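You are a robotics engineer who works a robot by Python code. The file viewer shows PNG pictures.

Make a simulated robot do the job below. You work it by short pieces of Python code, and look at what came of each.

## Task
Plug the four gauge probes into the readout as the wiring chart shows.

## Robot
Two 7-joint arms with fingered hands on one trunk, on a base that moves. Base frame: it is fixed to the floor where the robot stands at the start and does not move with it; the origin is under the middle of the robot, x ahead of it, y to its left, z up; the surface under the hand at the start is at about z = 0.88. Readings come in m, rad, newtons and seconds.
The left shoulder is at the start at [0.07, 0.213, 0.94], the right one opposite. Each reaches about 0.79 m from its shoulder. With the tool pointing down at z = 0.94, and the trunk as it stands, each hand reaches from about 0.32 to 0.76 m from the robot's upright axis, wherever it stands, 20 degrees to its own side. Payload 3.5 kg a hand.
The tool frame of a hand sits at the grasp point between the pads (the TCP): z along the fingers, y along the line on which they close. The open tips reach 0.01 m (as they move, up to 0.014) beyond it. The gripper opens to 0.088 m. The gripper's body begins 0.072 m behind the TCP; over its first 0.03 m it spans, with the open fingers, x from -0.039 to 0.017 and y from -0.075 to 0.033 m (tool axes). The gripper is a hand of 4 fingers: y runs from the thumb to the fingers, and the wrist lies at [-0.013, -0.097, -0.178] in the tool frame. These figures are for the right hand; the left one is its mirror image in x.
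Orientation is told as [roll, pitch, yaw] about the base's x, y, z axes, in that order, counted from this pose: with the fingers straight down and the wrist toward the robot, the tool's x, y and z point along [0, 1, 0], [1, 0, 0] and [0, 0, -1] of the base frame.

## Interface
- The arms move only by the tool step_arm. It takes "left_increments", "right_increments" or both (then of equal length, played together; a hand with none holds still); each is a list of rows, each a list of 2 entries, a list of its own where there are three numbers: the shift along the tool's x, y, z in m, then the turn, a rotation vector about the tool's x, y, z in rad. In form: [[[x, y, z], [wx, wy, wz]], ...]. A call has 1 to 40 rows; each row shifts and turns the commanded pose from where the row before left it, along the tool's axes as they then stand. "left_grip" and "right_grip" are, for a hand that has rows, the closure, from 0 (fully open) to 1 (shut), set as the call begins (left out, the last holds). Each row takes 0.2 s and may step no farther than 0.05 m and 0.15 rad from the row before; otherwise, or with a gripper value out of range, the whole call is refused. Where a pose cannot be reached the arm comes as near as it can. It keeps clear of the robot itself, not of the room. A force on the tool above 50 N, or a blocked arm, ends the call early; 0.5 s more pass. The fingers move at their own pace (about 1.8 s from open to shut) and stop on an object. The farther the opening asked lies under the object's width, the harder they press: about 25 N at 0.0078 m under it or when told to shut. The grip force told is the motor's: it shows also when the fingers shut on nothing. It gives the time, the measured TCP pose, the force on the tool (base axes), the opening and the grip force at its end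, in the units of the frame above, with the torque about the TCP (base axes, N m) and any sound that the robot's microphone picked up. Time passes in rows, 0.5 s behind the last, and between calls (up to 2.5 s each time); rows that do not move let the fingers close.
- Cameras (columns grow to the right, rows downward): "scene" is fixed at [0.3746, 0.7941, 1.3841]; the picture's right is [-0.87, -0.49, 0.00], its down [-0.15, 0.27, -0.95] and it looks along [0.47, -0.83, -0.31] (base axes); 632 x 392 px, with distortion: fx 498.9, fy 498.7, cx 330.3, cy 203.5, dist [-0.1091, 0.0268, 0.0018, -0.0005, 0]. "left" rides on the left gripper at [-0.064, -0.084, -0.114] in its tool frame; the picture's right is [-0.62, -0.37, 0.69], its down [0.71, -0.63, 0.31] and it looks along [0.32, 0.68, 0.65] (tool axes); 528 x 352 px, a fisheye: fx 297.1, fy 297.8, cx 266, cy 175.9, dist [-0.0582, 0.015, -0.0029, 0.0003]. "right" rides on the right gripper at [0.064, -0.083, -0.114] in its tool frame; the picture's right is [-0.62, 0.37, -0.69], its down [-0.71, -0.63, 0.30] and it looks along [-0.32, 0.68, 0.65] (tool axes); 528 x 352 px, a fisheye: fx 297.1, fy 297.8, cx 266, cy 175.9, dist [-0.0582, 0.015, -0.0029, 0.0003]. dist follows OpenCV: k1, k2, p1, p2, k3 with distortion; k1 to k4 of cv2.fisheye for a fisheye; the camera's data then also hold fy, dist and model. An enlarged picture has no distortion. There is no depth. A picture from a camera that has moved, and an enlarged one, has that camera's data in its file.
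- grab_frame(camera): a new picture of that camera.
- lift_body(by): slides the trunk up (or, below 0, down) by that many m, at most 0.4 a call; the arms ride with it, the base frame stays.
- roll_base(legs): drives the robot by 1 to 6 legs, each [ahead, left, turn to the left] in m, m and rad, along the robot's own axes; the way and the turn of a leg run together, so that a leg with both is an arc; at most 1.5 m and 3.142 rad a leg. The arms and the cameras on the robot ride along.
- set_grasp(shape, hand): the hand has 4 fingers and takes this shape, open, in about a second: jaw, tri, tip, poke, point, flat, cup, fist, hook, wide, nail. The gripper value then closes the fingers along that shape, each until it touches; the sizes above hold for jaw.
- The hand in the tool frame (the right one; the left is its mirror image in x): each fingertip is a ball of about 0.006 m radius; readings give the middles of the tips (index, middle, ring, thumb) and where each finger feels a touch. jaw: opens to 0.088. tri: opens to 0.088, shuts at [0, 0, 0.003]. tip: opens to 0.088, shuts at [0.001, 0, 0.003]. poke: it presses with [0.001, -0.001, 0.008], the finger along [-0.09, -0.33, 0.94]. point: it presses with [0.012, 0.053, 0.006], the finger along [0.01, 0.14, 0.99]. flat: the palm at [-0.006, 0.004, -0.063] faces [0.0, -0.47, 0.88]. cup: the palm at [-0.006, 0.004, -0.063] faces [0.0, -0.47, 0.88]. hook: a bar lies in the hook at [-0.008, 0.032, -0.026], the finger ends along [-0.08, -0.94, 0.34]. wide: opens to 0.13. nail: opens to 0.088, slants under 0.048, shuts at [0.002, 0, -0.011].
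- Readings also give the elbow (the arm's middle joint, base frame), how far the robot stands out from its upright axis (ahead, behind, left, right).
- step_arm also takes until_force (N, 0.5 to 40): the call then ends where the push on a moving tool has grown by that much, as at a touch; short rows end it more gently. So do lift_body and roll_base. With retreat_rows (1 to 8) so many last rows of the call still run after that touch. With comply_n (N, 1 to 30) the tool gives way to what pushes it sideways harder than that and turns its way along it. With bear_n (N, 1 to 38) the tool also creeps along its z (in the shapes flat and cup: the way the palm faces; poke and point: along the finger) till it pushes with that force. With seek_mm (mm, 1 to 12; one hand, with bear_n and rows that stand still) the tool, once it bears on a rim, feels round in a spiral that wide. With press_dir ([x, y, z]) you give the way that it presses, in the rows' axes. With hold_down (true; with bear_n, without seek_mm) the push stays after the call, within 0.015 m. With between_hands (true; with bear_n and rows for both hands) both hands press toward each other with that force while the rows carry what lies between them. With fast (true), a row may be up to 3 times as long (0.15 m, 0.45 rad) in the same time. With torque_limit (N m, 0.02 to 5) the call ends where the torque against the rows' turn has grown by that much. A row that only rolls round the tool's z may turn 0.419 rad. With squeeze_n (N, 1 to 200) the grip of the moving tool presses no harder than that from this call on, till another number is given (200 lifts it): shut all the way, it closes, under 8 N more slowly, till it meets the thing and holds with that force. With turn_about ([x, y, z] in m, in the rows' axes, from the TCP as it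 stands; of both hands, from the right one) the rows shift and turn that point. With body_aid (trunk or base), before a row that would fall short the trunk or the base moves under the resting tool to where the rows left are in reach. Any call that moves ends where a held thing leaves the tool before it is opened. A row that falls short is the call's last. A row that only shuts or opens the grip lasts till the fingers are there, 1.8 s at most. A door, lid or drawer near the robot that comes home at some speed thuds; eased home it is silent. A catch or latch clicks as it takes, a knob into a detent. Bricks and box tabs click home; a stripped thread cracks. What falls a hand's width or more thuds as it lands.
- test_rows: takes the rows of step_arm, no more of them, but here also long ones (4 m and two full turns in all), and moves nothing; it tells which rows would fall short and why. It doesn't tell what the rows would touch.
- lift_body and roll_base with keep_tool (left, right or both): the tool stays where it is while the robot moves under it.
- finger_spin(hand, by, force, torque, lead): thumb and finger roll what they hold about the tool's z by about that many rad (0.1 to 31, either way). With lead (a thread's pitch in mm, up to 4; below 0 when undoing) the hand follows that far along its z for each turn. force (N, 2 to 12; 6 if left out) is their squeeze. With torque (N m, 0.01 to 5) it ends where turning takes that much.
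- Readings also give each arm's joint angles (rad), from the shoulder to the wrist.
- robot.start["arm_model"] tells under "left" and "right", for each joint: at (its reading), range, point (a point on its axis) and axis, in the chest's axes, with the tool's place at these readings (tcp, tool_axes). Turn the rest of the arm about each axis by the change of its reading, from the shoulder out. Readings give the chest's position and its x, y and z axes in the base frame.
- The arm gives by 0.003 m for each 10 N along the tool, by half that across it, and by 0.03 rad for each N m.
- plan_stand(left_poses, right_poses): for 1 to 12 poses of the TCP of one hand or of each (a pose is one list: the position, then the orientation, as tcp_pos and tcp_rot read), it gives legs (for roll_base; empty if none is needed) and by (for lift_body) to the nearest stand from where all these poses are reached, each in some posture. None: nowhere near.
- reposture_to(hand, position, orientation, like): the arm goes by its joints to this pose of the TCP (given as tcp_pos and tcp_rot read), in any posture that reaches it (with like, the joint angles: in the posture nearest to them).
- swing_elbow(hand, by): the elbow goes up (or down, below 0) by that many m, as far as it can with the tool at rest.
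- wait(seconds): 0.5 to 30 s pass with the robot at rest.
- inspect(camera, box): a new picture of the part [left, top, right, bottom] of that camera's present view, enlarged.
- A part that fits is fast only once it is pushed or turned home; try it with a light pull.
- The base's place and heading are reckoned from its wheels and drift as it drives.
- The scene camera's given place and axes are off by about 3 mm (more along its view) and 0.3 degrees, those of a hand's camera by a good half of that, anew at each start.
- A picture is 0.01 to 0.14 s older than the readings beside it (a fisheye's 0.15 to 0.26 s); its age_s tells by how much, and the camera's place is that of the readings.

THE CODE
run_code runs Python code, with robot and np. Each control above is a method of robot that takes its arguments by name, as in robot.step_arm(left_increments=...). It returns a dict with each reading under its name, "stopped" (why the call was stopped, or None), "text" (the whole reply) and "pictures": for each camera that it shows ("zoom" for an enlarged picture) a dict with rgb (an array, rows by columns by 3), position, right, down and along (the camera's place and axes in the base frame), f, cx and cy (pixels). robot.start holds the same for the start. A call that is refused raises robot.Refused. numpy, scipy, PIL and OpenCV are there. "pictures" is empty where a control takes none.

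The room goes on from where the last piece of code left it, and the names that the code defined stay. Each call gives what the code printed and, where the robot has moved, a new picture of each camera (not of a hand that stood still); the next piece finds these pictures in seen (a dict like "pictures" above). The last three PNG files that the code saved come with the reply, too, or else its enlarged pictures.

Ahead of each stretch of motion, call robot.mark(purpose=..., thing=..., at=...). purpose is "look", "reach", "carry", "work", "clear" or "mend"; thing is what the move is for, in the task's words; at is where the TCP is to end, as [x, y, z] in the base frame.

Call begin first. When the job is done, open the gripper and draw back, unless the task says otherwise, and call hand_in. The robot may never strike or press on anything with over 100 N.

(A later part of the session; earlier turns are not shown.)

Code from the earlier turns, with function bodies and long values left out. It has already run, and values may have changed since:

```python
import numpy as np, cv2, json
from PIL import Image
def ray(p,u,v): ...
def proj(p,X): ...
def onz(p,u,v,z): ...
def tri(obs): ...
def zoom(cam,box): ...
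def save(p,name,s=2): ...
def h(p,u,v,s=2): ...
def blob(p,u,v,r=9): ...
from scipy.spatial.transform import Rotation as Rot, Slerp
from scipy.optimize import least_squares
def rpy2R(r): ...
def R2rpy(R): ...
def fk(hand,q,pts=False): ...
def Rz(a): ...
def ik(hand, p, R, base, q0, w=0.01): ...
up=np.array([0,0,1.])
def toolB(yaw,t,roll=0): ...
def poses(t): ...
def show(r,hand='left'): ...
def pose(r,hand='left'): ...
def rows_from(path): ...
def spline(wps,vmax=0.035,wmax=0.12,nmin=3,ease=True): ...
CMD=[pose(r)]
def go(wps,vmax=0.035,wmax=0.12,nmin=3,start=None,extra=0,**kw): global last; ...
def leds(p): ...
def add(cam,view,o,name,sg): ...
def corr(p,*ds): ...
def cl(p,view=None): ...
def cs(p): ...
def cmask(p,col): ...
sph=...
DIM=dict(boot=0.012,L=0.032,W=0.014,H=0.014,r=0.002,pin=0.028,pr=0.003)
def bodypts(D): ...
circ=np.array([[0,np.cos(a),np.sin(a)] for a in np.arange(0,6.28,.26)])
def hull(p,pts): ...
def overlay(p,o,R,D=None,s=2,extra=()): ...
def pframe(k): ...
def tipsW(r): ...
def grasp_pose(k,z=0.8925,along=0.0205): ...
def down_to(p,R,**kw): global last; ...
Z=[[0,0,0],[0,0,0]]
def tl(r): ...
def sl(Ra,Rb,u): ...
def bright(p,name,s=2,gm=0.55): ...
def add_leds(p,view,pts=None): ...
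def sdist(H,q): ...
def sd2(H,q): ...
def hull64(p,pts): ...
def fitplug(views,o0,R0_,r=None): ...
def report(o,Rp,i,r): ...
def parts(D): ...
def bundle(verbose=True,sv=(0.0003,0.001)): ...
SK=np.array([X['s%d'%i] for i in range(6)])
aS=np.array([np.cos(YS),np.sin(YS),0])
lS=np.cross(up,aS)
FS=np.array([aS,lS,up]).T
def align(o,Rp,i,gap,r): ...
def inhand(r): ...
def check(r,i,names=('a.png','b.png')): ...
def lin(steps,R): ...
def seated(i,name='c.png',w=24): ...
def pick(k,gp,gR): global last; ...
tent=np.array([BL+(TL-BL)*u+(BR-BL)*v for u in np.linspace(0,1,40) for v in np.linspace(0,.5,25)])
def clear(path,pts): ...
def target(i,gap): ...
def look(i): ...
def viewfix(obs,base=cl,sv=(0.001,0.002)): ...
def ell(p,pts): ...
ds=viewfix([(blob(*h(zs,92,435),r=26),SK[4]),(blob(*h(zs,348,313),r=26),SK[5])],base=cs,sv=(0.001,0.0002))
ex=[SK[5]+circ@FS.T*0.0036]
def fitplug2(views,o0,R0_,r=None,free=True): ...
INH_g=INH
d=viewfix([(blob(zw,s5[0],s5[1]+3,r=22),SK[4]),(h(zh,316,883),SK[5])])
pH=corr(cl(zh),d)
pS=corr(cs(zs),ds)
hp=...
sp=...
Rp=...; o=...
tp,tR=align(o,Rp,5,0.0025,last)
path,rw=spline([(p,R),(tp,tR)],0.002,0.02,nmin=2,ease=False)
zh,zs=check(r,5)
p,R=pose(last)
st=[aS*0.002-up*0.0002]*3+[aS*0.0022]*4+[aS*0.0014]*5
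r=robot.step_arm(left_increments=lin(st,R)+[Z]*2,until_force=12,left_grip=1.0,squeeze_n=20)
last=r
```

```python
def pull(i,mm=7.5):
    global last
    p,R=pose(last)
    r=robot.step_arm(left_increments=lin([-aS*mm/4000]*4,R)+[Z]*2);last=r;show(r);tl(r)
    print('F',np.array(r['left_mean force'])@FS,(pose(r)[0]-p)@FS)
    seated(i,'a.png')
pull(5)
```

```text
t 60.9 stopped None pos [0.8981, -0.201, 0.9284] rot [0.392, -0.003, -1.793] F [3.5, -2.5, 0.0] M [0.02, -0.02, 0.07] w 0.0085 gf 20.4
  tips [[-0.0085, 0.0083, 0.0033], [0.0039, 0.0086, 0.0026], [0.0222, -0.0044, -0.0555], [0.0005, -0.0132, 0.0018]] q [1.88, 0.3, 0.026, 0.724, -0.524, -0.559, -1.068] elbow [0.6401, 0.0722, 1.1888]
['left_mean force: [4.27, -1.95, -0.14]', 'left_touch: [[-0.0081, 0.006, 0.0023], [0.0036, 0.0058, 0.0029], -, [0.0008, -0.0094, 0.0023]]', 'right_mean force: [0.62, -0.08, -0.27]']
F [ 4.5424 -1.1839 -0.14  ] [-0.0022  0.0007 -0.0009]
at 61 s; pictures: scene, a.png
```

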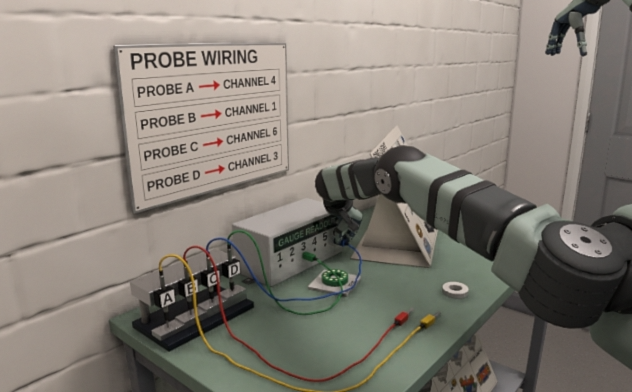

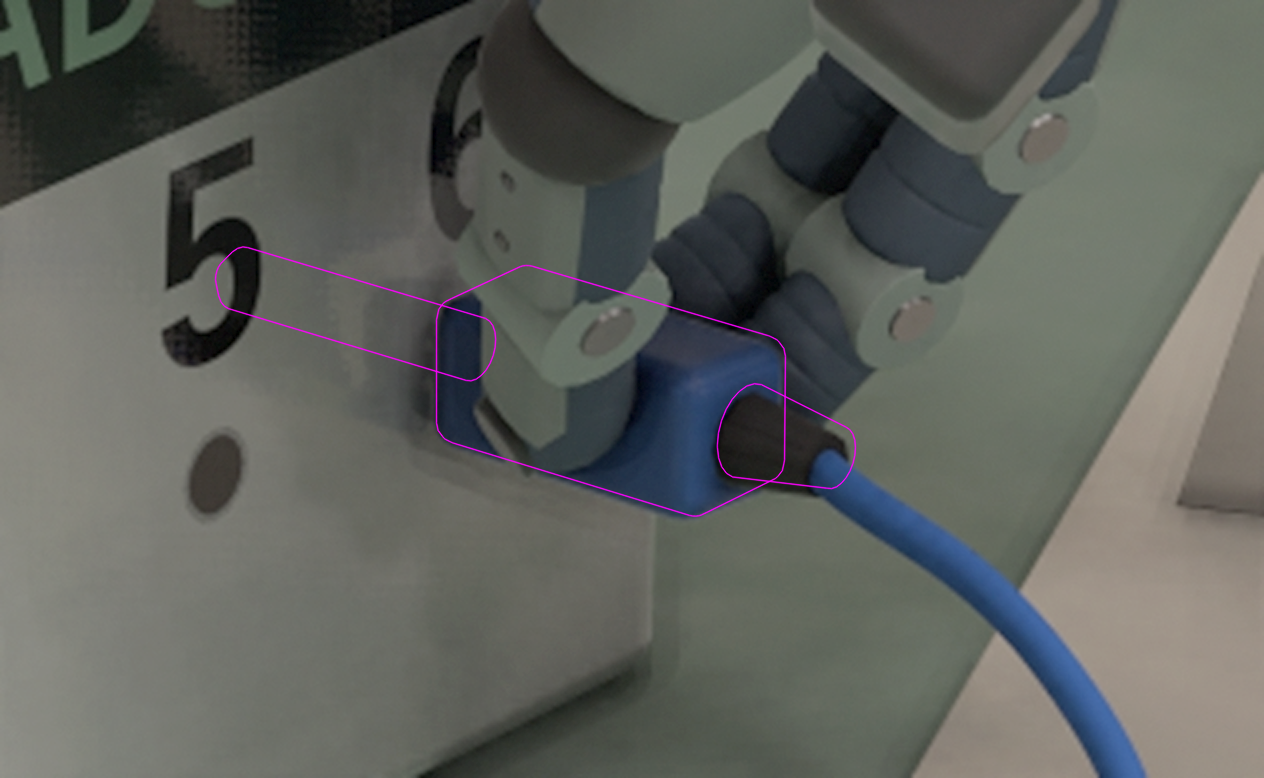

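```python
p,R=pose(last)
robot.mark(purpose='clear',thing='plug of probe C (blue)',at=[float(x) for x in p-aS*0.03+up*0.05])
r=robot.step_arm(left_increments=lin([aS*0.0015],R)+[Z]*2,left_grip=0.66);last=r;show(r);tl(r)
p,R=pose(r);CMD[0]=(p,R)
gp,gR=grasp_pose('red',z=0.8938,along=0.0225);print(gp)
wps=[(p-aS*0.012+up*0.03,R),(np.array([0.85,-0.135,1.0]),sl(R,gR,0.12)),(np.array([0.72,-0.03,0.99]),sl(R,gR,0.75)),(gp+[0,0,0.05],gR),(gp+[0,0,0.025],gR)]
path,rw=spline([CMD[0]]+wps,0.03,0.11);t_=robot.test_rows(left_increments=rw)['text'];print(len(rw),t_,clear(path,tent))
zs=zoom('scene',[365,272,450,338]);Image.fromarray(overlay(cs(zs),*pframe('red'))).save('b.png')
if t_.startswith('every') and clear(path,tent)[0]>0.025 and 'left_touch' not in r['text']:
    robot.mark(purpose='reach',thing='plug of probe B (red)',at=[float(x) for x in gp])
    r=go(wps,0.03,0.11,extra=1,left_grip=0.66);tl(r)
    zz=zoom('left',[230,140,380,290]);Image.fromarray(overlay(cl(zz),*pframe('red'),extra=[t+sph*0.006 for t in tipsW(r)])).save('a.png')
    seated(5,'c.png',40)
```

```text
t 62.7 stopped None pos [0.8969, -0.2003, 0.9278] rot [0.388, -0.004, -1.801] F [-0.5, 0.1, 0.3] M [0.01, -0.03, 0.02] w 0.0298 gf 0.0
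  tips [[-0.0068, 0.0213, 0.0025], [0.0067, 0.0211, 0.0032], [0.0208, -0.006, -0.0467], [-0.0001, -0.0212, 0.0025]] q [1.878, 0.302, 0.028, 0.721, -0.527, -0.567, -1.068] elbow [0.6403, 0.0727, 1.1848]
['left_mean force: [0.1, 0.09, -0.12]', 'right_mean force: [-0.04, -0.16, -0.06]']
[0.6612 0.0092 0.8938]
19 every row is in reach
left fingertips at the last pose, as now bent (base frame): [[0.641, 0.015, 0.914], [0.639, 0.002, 0.919], [0.667, 0.004, 0.97], [0.683, 0.003, 0.916]] (np.float64(0.0456), 3, 11)
t 67.6 stopped None pos [0.6611, 0.0073, 0.9198] rot [0.385, 0.0, 3.02] F [-0.3, -0.4, -0.4] M [0.01, -0.01, 0.01] w 0.0298 gf 0.1
  tips [[-0.0068, 0.0213, 0.0025], [0.0067, 0.0211, 0.0032], [0.0209, -0.0059, -0.0454], [-0.0001, -0.0212, 0.0025]] q [2.265, 0.243, -0.538, 1.681, -1.211, -0.955, -2.344] elbow [0.6083, 0.1026, 1.2898]
  rows 20 off cmd [-0.1095 -1.9033  1.    ] [-0.001   0.0001  0.0036]
[]
at 68 s; pictures: scene, left, b.png, a.png, c.png
```

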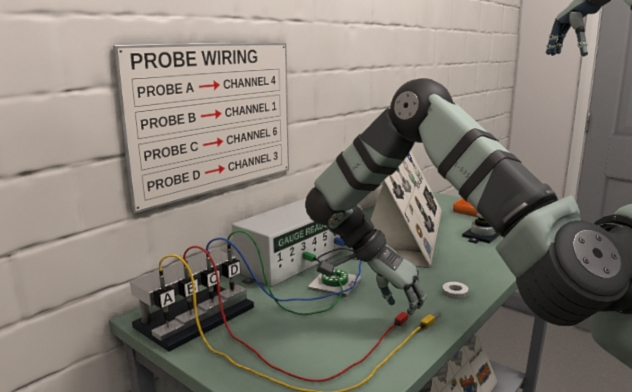

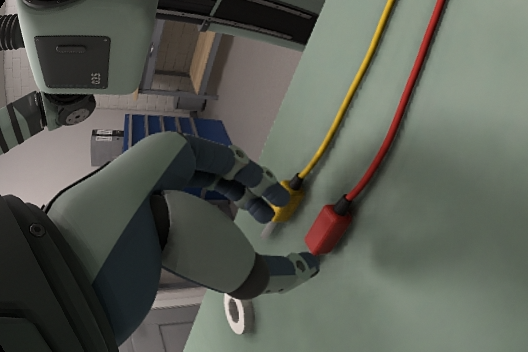

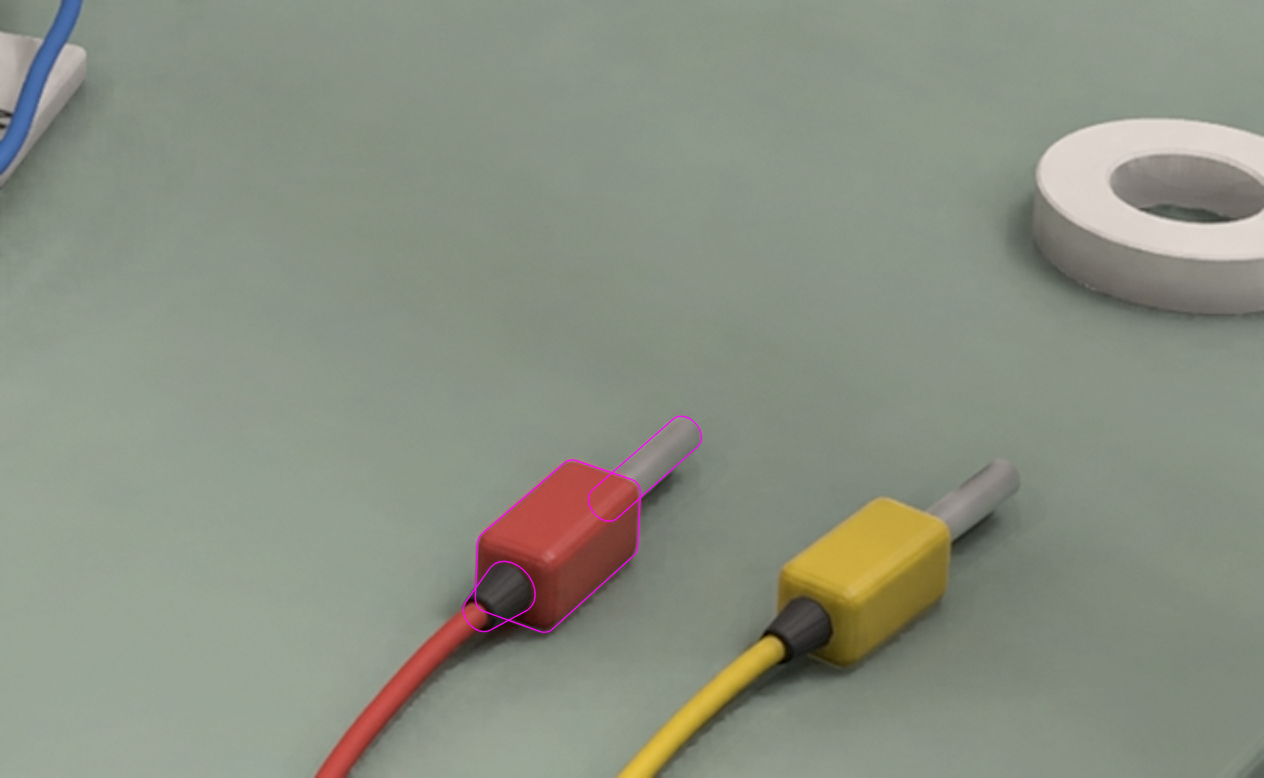

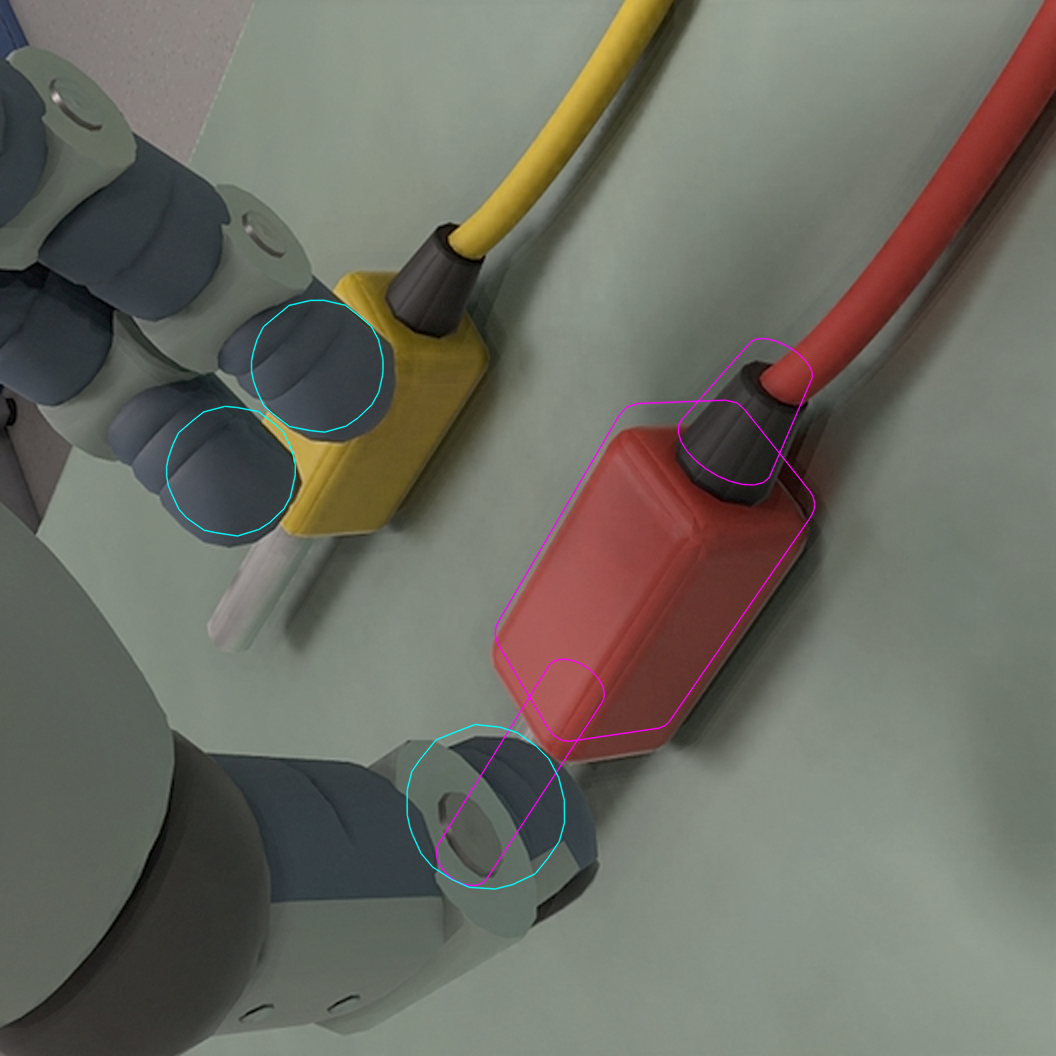

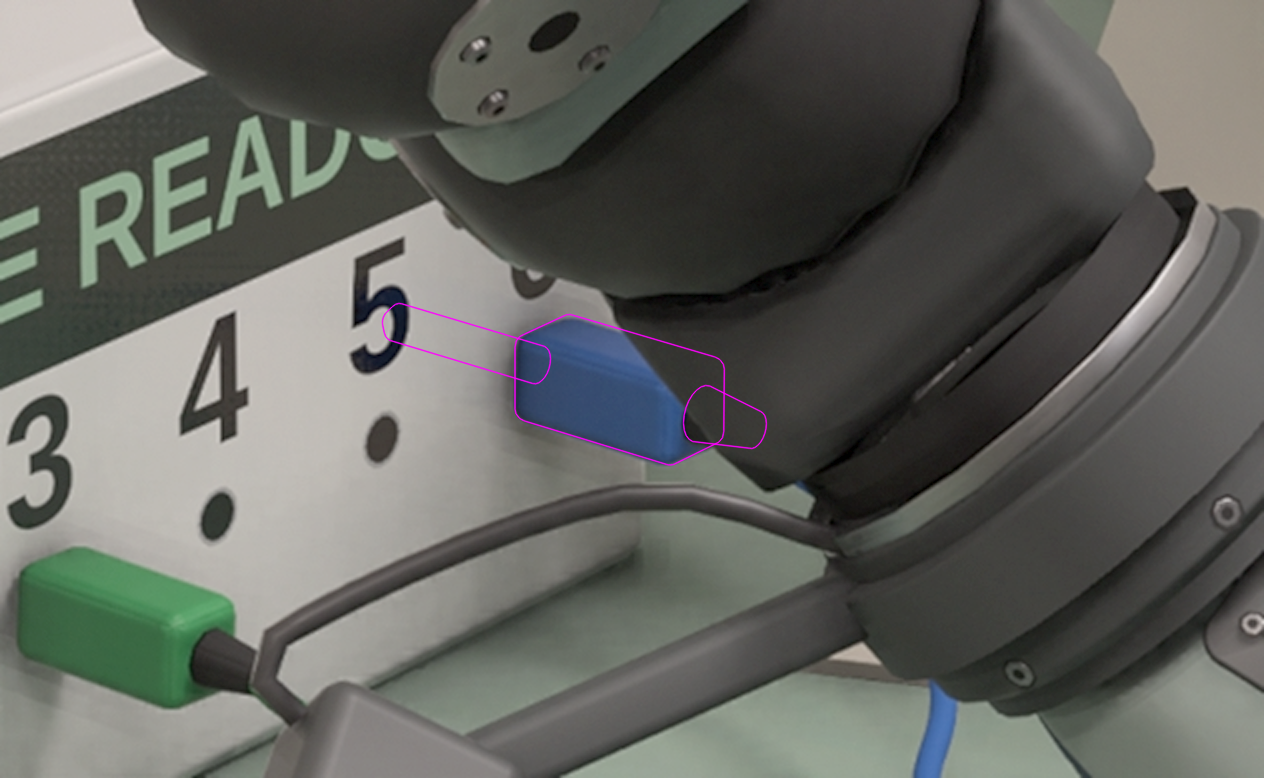

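```python
gp,gR=grasp_pose('red',z=0.8938,along=0.023)
def pick(k,gp,gR,sq=14):
    global last
    CMD[0]=pose(last)
    r=down_to(gp,gR);tl(r)
    p,R=pose(r);d=gp-p;d[2]=np.clip(d[2],-0.001,0.001)
    if np.linalg.norm(d[:2])>0.006: print('too far off');return r
    d=d*0.7
    r=robot.step_arm(left_increments=lin([d],R)+[Z]*5,left_grip=1.0,squeeze_n=sq);last=r;show(r);tl(r)
    zz=zoom('left',[235,195,335,305]);Image.fromarray(overlay(cl(zz),*inhand(r))).save('a.png')
    o,Rp=pframe(k);print((tipsW(r)-o)@Rp*1000);return r
r=pick('red',gp,gR)
# arcs of the green and blue cables near their probes, on the upright plane through each probe
Sx=cs(robot.grab_frame(camera='scene')['pictures']['scene'])
def onplane(p,u,v,X0,n):
    o,d=ray(p,u,v);return o+d*((X0-o)@n)/(d@n)
arc=np.array([onplane(Sx,u,v,np.array([0.985,0.108,1]),lS) for u,v in [(231,236),(240,231),(252,239),(259,255),(261,275),(265,295)]]);print(arc)
print(clear([target(0,0.012),target(0,-0.034)],arc))
```

```text
t 69.8 stopped None pos [0.661, 0.0078, 0.8926] rot [0.385, -0.002, 3.02] F [-0.1, 0.7, 0.1] M [0.02, 0.01, -0.02] w 0.0298 gf 0.0
  tips [[-0.0068, 0.0213, 0.0025], [0.0067, 0.0211, 0.0032], [0.0209, -0.0059, -0.0454], [-0.0001, -0.0212, 0.0025]] q [2.192, 0.241, -0.532, 1.667, -1.19, -0.904, -2.391] elbow [0.6158, 0.0965, 1.2734]
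  off [-0.1471 -0.9072 -1.2   ] [-0.0008  0.0021  0.0036]
[]
t 72.2 stopped None pos [0.6614, 0.0087, 0.8953] rot [0.385, -0.002, 3.02] F [-0.5, 0.2, 0.5] M [-0.02, -0.01, -0.03] w 0.0124 gf 13.7
  tips [[-0.0077, 0.011, 0.003], [0.0069, 0.0127, 0.0039], [0.021, -0.0067, -0.0533], [-0.0001, -0.0116, 0.0019]] q [2.197, 0.241, -0.536, 1.67, -1.192, -0.906, -2.393] elbow [0.6126, 0.0976, 1.2767]
['left_mean force: [-0.01, 0.01, -0.08]', 'left_touch: [[-0.0073, 0.0076, 0.0038], [0.0075, 0.0083, 0.0032], -, [0.0, -0.0072, 0.0024]]', 'right_mean force: [-0.06, -0.47, 0.02]']
[[ 17.0053 -10.7809   2.8005]
 [ 30.8805 -12.422    7.4529]
 [ 22.3967   7.0644  65.7222]
 [ 23.555   11.8504   6.629 ]]
[[0.9715 0.1104 1.0307]
 [0.9446 0.1151 1.0475]
 [0.9129 0.1206 1.0396]
 [0.8964 0.1235 1.0125]
 [0.8939 0.124  0.9731]
 [0.886  0.1253 0.9346]]
(np.float64(0.0104), 1, 13)
at 72 s; pictures: scene, left, a.png
```

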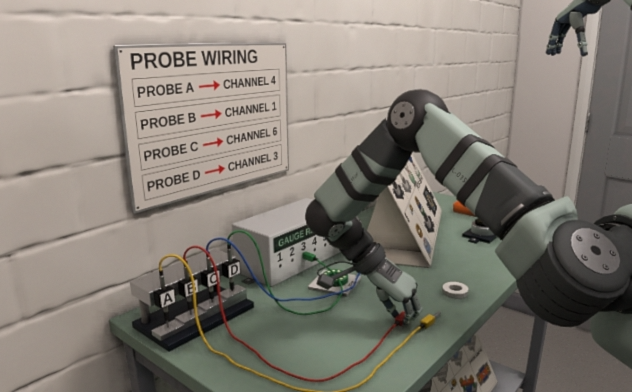

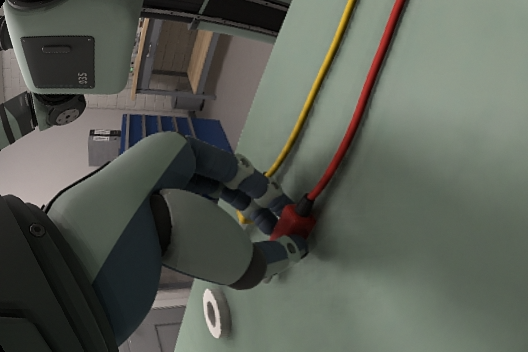

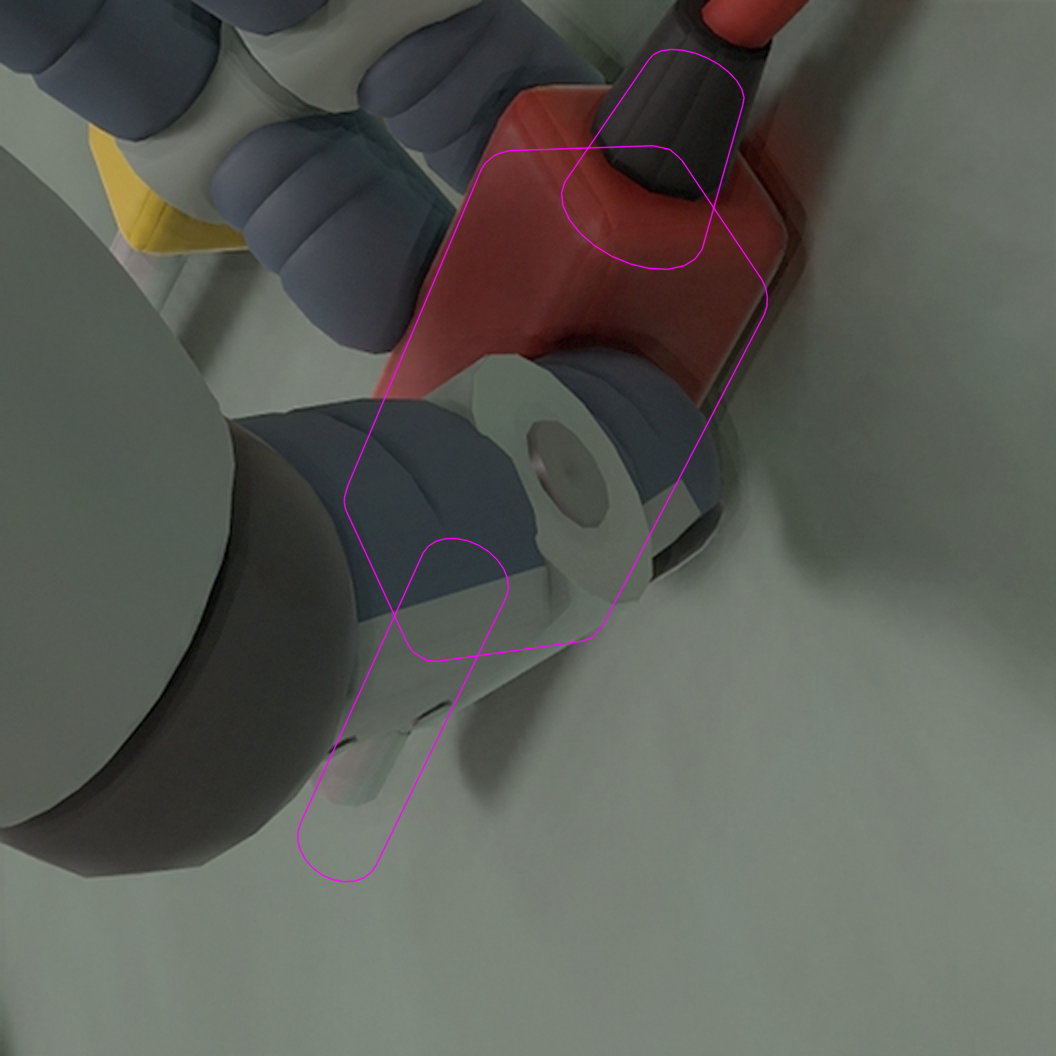

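```python
zh=zoom('left',[235,195,335,305]);pH=cl(zh)
hp={0:[(550,86),(595,86),(518,93),(495,130),(465,195),(420,295),(376,392),(742,155),(772,198),(785,235),(775,268),(745,322),(703,398)],
    1:[(315,772),(328,797),(355,806),(375,798),(390,768),(403,738)],2:[(670,12),(640,55),(605,105),(768,55),(750,115)]}
def fit1(p,hp,r):
    o0,R0_=inhand(r);prt=parts(DIM)
    def f(x):
        o=o0+x[:3];R=R0_@Rot.from_rotvec(x[3:6]).as_matrix()
        return np.concatenate([sd2(hull64(p,prt[j]@R.T+o),(np.array(q,float)+.5)/2-.5)/[1,1.5,2][j] for j,q in hp.items()]+[x[:3]/0.004,x[3:]/0.1])
    s=least_squares(f,np.zeros(6),x_scale=[.001]*3+[.02]*3);print('rms',np.sqrt((s.fun[:-6]**2).mean()))
    return o0+s.x[:3],R0_@Rot.from_rotvec(s.x[3:]).as_matrix()
o,Rp=fit1(pH,hp,last);p,R=pose(last);INH=(R.T@(o-p),R.T@Rp);print(INH,(tipsW(last)-o)@Rp*1000)
pre,RS1=target(0,0.011);print(pre,R2rpy(RS1))
wps=[(p+[0.001,0.002,0.04],sl(R,RS1,0.06)),(np.array([0.72,0.0,0.985]),sl(R,RS1,0.5)),(np.array([0.82,-0.003,0.975]),sl(R,RS1,0.95)),(pre-aS*0.015+up*0.014,RS1),(pre,RS1)]
path,rw=spline([(p,R)]+wps,0.024,0.1);t_=robot.test_rows(left_increments=rw+lin([aS*0.046],RS1))['text'];print(len(rw),t_,clear(path,arc))
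if t_.startswith('every') and clear(path,arc)[0]>0.005 and np.linalg.norm(INH[0]-INH_g[0])<0.008:
    robot.mark(purpose='carry',thing='plug of probe B (red) to channel 1',at=[float(x) for x in pre])
    r=robot.step_arm(left_increments=rw+[Z]*2);last=r;show(r);tl(r);print((pose(r)[0]-pre)@FS*1000)
    zh,zs=look(0);zw=zoom('left',[235,130,420,351]);bright(zw,'c.png')
```

```text
rms 0.7683730358573083
(array([-0.024 ,  0.0027, -0.0015]), array([[ 0.9285, -0.012 ,  0.3711],
       [-0.0276, -0.9989,  0.0367],
       [ 0.3702, -0.0443, -0.9279]])) [[ 16.6129  -8.6616   2.2062]
 [ 30.4557 -10.5749   6.8509]
 [ 22.906   11.1702  64.4458]
 [ 23.8857  13.8721   5.2174]]
[ 0.8912 -0.0042  0.93  ] [ 0.3794 -0.0001 -1.7718]
21 every row is in reach
left fingertips at the last pose, as now bent (base frame): [[0.929, -0.024, 0.924], [0.941, -0.026, 0.929], [0.937, -0.007, 0.986], [0.939, -0.002, 0.927]] (np.float64(0.029), 21, 13)
t 76.9 stopped None pos [0.8938, -0.0048, 0.9282] rot [0.384, 0.007, -1.78] F [0.2, 0.1, 0.4] M [0.01, -0.04, -0.01] w 0.0123 gf 14.1
  tips [[-0.0068, 0.0113, 0.0029], [0.007, 0.0109, 0.0026], [0.0201, -0.004, -0.0543], [-0.0001, -0.0116, 0.0019]] q [2.257, 0.524, -0.403, 1.326, -0.756, -0.387, -1.349] elbow [0.6406, 0.1718, 1.2674]
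['left_mean force: [-0.25, -0.07, -0.19]', 'left_touch: [[-0.0072, 0.008, 0.0031], [0.0074, 0.0077, 0.0034], -, [-0.0002, -0.0077, 0.0021]]', 'right_mean force: [-0.1, -0.14, 0.26]']
[ 2.6532 -0.1241 -1.7949]
at 77 s; pictures: scene, left, a.png, b.png, c.png
```

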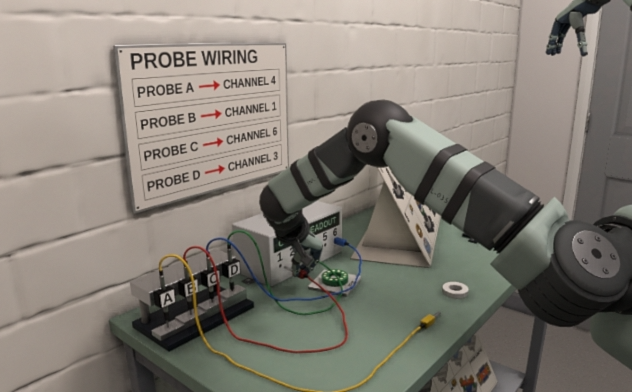

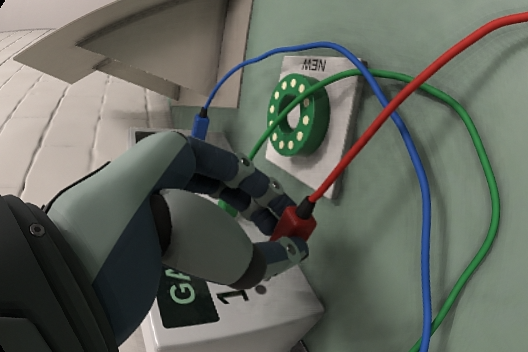

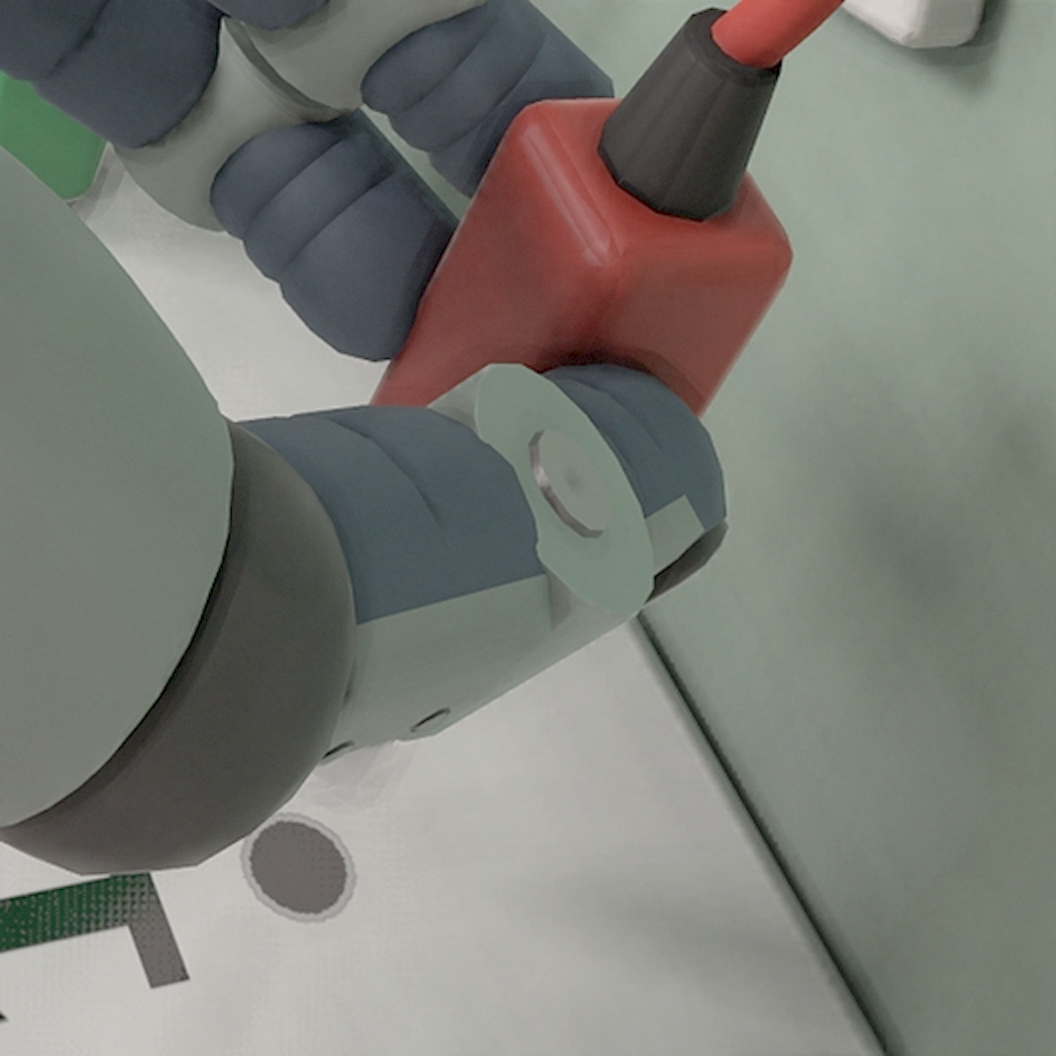

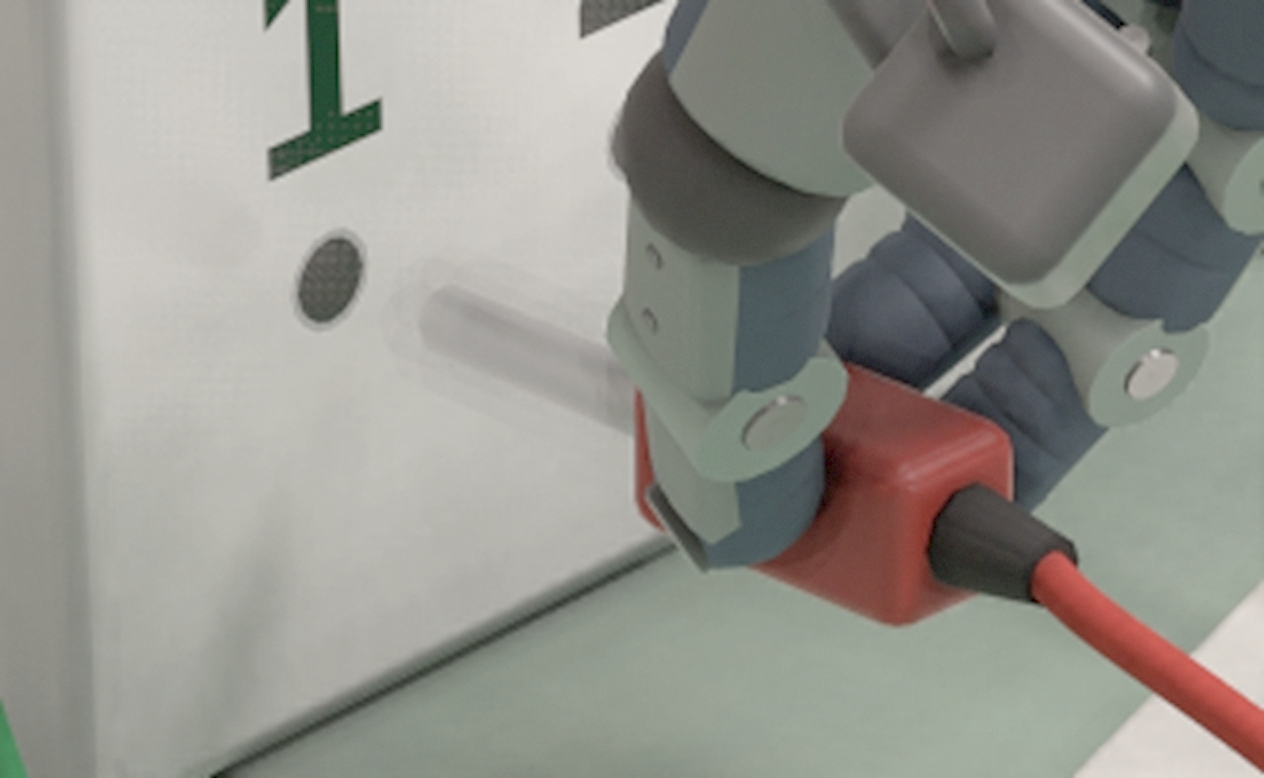

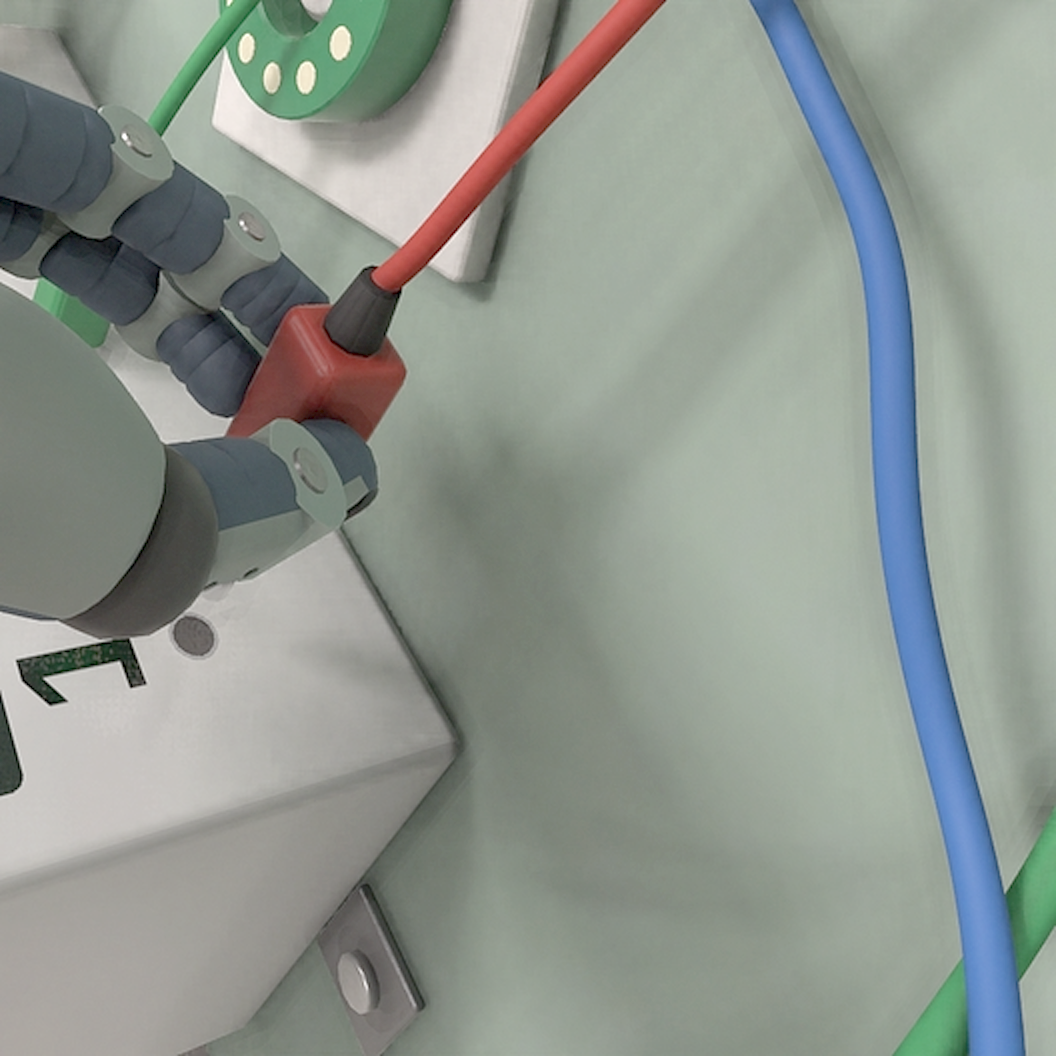

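```python
d=viewfix([(blob(*h(zh,298,867),r=31),SK[0])])
ds=viewfix([(blob(*h(zs,330,279),r=30),SK[0])],base=cs,sv=(0.001,0.0002))
pH=corr(cl(zh),d);pS=corr(cs(zs),ds)
hp={0:[(560,99),(605,99),(527,106),(505,140),(470,205),(425,300),(372,400),(750,178),(778,220),(792,256),(784,283),(752,338),(705,412)],
    2:[(712,8),(688,18),(650,70),(612,120),(778,75),(762,125),(748,165)]}
sp={0:[(635,410),(635,460),(637,500),(650,520),(770,577),(830,604),(875,620),(900,626),(945,608),(860,368),(920,393),(980,418),(1005,432),(1013,470)],
    1:[(480,298),(540,321),(600,345),(450,358),(520,386),(600,418),(420,322),(428,298),(448,287)],
    2:[(1000,496),(1040,523),(1072,545),(980,594),(1030,602)]}
for w in ([50,50,50],[1.5,1.5,2]):
    o,Rp=fitplug2([(pH,hp,[1,1.5,2]),(pS,sp,w)],*inhand(last));tip=report(o,Rp,0,last)
ex=[SK[0]+circ@FS.T*0.0036]
im=overlay(pH,o,Rp,extra=ex);Image.fromarray(im).save('a.png');Image.fromarray(overlay(pS,o,Rp,extra=ex)).save('b.png')
cr=zh['rgb'][340:470,110:240].astype(float);lo,hi=np.percentile(cr[40:70,40:100],[5,99]);cr=np.clip((cr-lo+8)/(hi-lo+12)*255,0,255).astype(np.uint8)
cr=cv2.resize(cr,None,fx=6,fy=6,interpolation=cv2.INTER_CUBIC);hh=(hull(pH,parts(DIM)[1]@Rp.T+o)-[110,340]+.5)*6;cv2.polylines(cr,[hh.astype(np.int32)],True,(255,0,255),1);Image.fromarray(cr).save('c.png')
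```

```text
viewfix [-0.3906 -0.0275  0.0023  0.0213 -0.2929  0.1181] res [-0.01 -0.  ]
viewfix [-0.1154 -0.182   0.0111  0.0079 -0.0049  0.0014] res [-0.   -0.01]
rms 0.29 scene shift px [ 0.0701 -0.0428]
[-0.   0.5 -0.4 -0.2  0.7 -0.7  0.4 -0.5  0.6 -0.6 -0.1  0.6 -0.1  0.
  0.5 -0.2 -0.5 -0.3  0.2  0.3 -0.2 -0.2 -0.2 -0.1 -0.1 -0.  -0.1  0.
  0.   0.1  0.1  0.1  0.1  0.1 -0.   0.   0.  -0.1 -0.1 -0.1 -0.2 -0.2
 -0.   0.1  0.1  0.1 -0.1 -0.1]
tip rel socket (a,l,u) mm [-9.2912  0.1241  0.3335] axis [ 0.9993 -0.0281  0.0241] rot [ 3.7544 -1.4332 -1.5632]
tips in plug frame [[ 18.5793 -10.6161   2.0723]
 [ 31.392  -10.0137   7.1873]
 [ 23.7278   8.3365  64.071 ]
 [ 24.6775  12.3914   4.0136]]
rms 0.71 scene shift px [ 5.2677 -1.2078]
[ 0.1 -0.1 -0.6 -0.6  0.3 -1.1  0.  -1.2  0.2 -0.8 -0.2  0.7  0.3  0.6
  0.7 -0.1 -0.5 -0.3  0.2  0.2 -0.9 -1.1 -1.9 -1.4  0.4  0.9 -0.1  0.
  0.   0.5  0.4  0.2 -0.1  0.6 -1.5 -0.9 -0.7 -0.5 -1.  -1.4  0.4  0.9
 -0.5 -0.4 -0.5  0.1  0.3 -0.3]
tip rel socket (a,l,u) mm [-9.6389 -1.1583 -0.8717] axis [ 0.9985 -0.0547 -0.0017] rot [ 2.9532  0.0151 -3.1377]
tips in plug frame [[ 19.1416 -10.7737   1.7551]
 [ 31.8059  -9.8906   7.1888]
 [ 22.2656   7.3834  64.1258]
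 [ 24.5384  12.3634   4.1735]]
at 77 s; pictures: a.png, b.png, c.png
```

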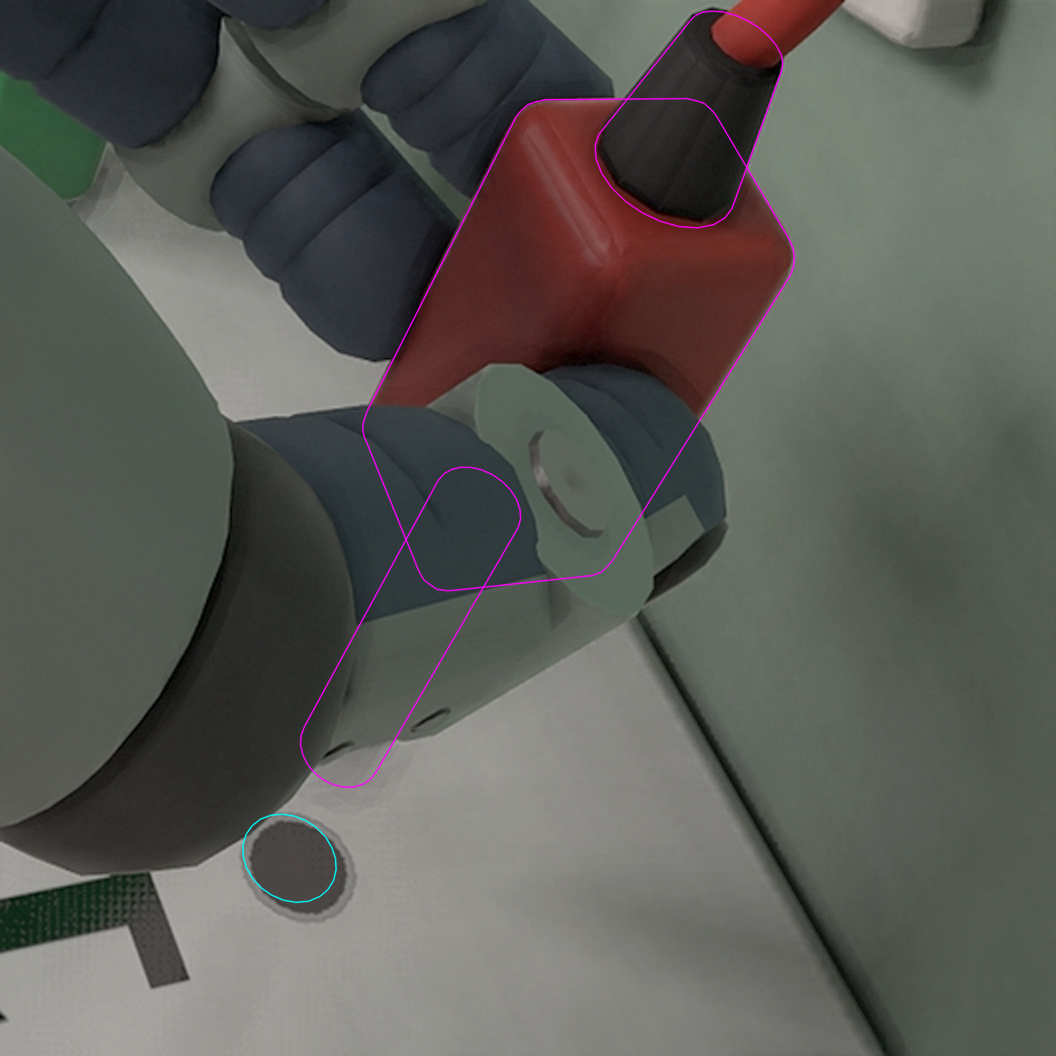

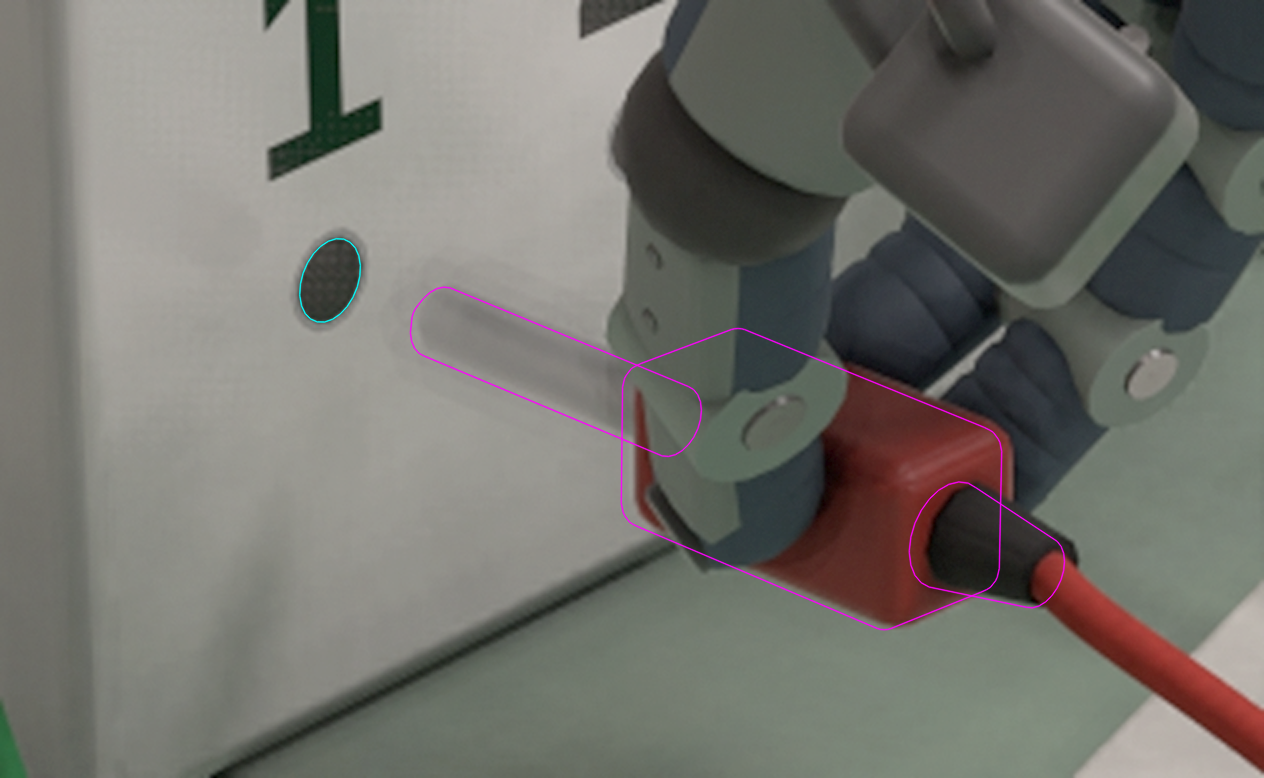

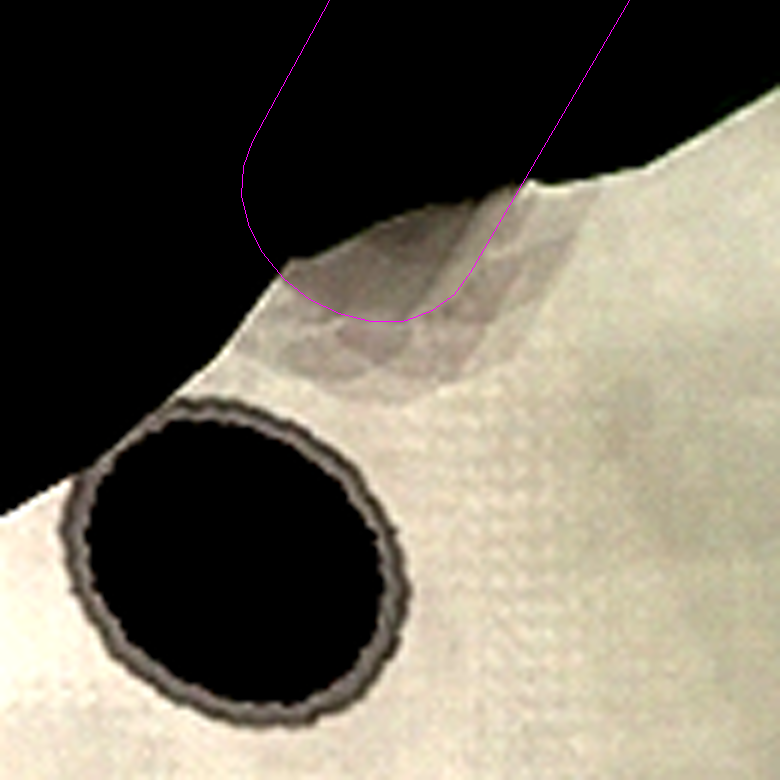

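```python
d=viewfix([(h(zh,298,867),SK[0])])
pH=corr(cl(zh),d)
hp[1]=[(316,768),(335,784),(352,787),(372,778),(388,755)]
for w in ([50,50,50],[1.5,1.5,2]):
    o,Rp=fitplug2([(pH,hp,[1,2.5,2]),(pS,sp,w)],*inhand(last));tip=report(o,Rp,0,last)
Image.fromarray(overlay(pH,o,Rp,extra=ex)).save('a.png');Image.fromarray(overlay(pS,o,Rp,extra=ex)).save('b.png')
```

```text
viewfix [-0.9519 -0.5673  0.2113  0.4891 -0.7101  0.2969] res [-0.04 -0.02]
rms 0.32 scene shift px [0.0076 0.0261]
[ 0.2  0.1 -0.4 -0.4  0.6 -0.6  0.7 -1.   0.6 -0.4 -0.2  0.6  0.1  0.8
  0.7 -0.1 -0.5 -0.1  0.3  0.3 -0.5  0.   0.1 -0.1  0.1 -0.1 -0.1 -0.1
 -0.   0.   0.1  0.   0.1  0.1 -0.  -0.  -0.  -0.   0.  -0.1 -0.  -0.
 -0.  -0.  -0.  -0.  -0.  -0.1 -0.  -0.   0.   0.1  0. ]
tip rel socket (a,l,u) mm [-9.6563 -2.0276 -0.6971] axis [ 0.9985 -0.0544 -0.004 ] rot [ 3.5065  0.1342 -3.1243]
tips in plug frame [[19.1064 -9.891   1.5068]
 [31.7582 -8.9579  6.9615]
 [22.0875  8.8633 63.7076]
 [24.5019 13.2674  3.7158]]
rms 0.65 scene shift px [1.9547 1.59  ]
[ 0.2  0.  -0.2 -0.2  0.8 -0.5  0.7 -1.2  0.1 -0.8  0.1  1.   0.5  0.7
  0.7  0.  -0.4 -0.2  0.2  0.3 -0.5  0.   0.2  0.   0.3 -0.6 -0.8 -1.6
 -1.3  0.6  1.1  0.1 -0.  -0.   0.4  0.2  0.1 -0.3  0.3 -1.5 -1.  -0.7
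 -0.5 -0.9 -1.3  0.4  0.9 -0.5 -0.6 -0.7 -0.2  0.4 -0.1]
tip rel socket (a,l,u) mm [-9.3701 -2.2211 -0.8173] axis [ 0.9986 -0.0522 -0.0002] rot [ 2.849  -0.0627 -2.9923]
tips in plug frame [[18.7926 -9.5976  1.7005]
 [31.4664 -8.7567  7.1188]
 [22.0468  8.4401 64.0992]
 [24.2522 13.5212  4.1529]]
at 77 s; pictures: a.png, b.png
```

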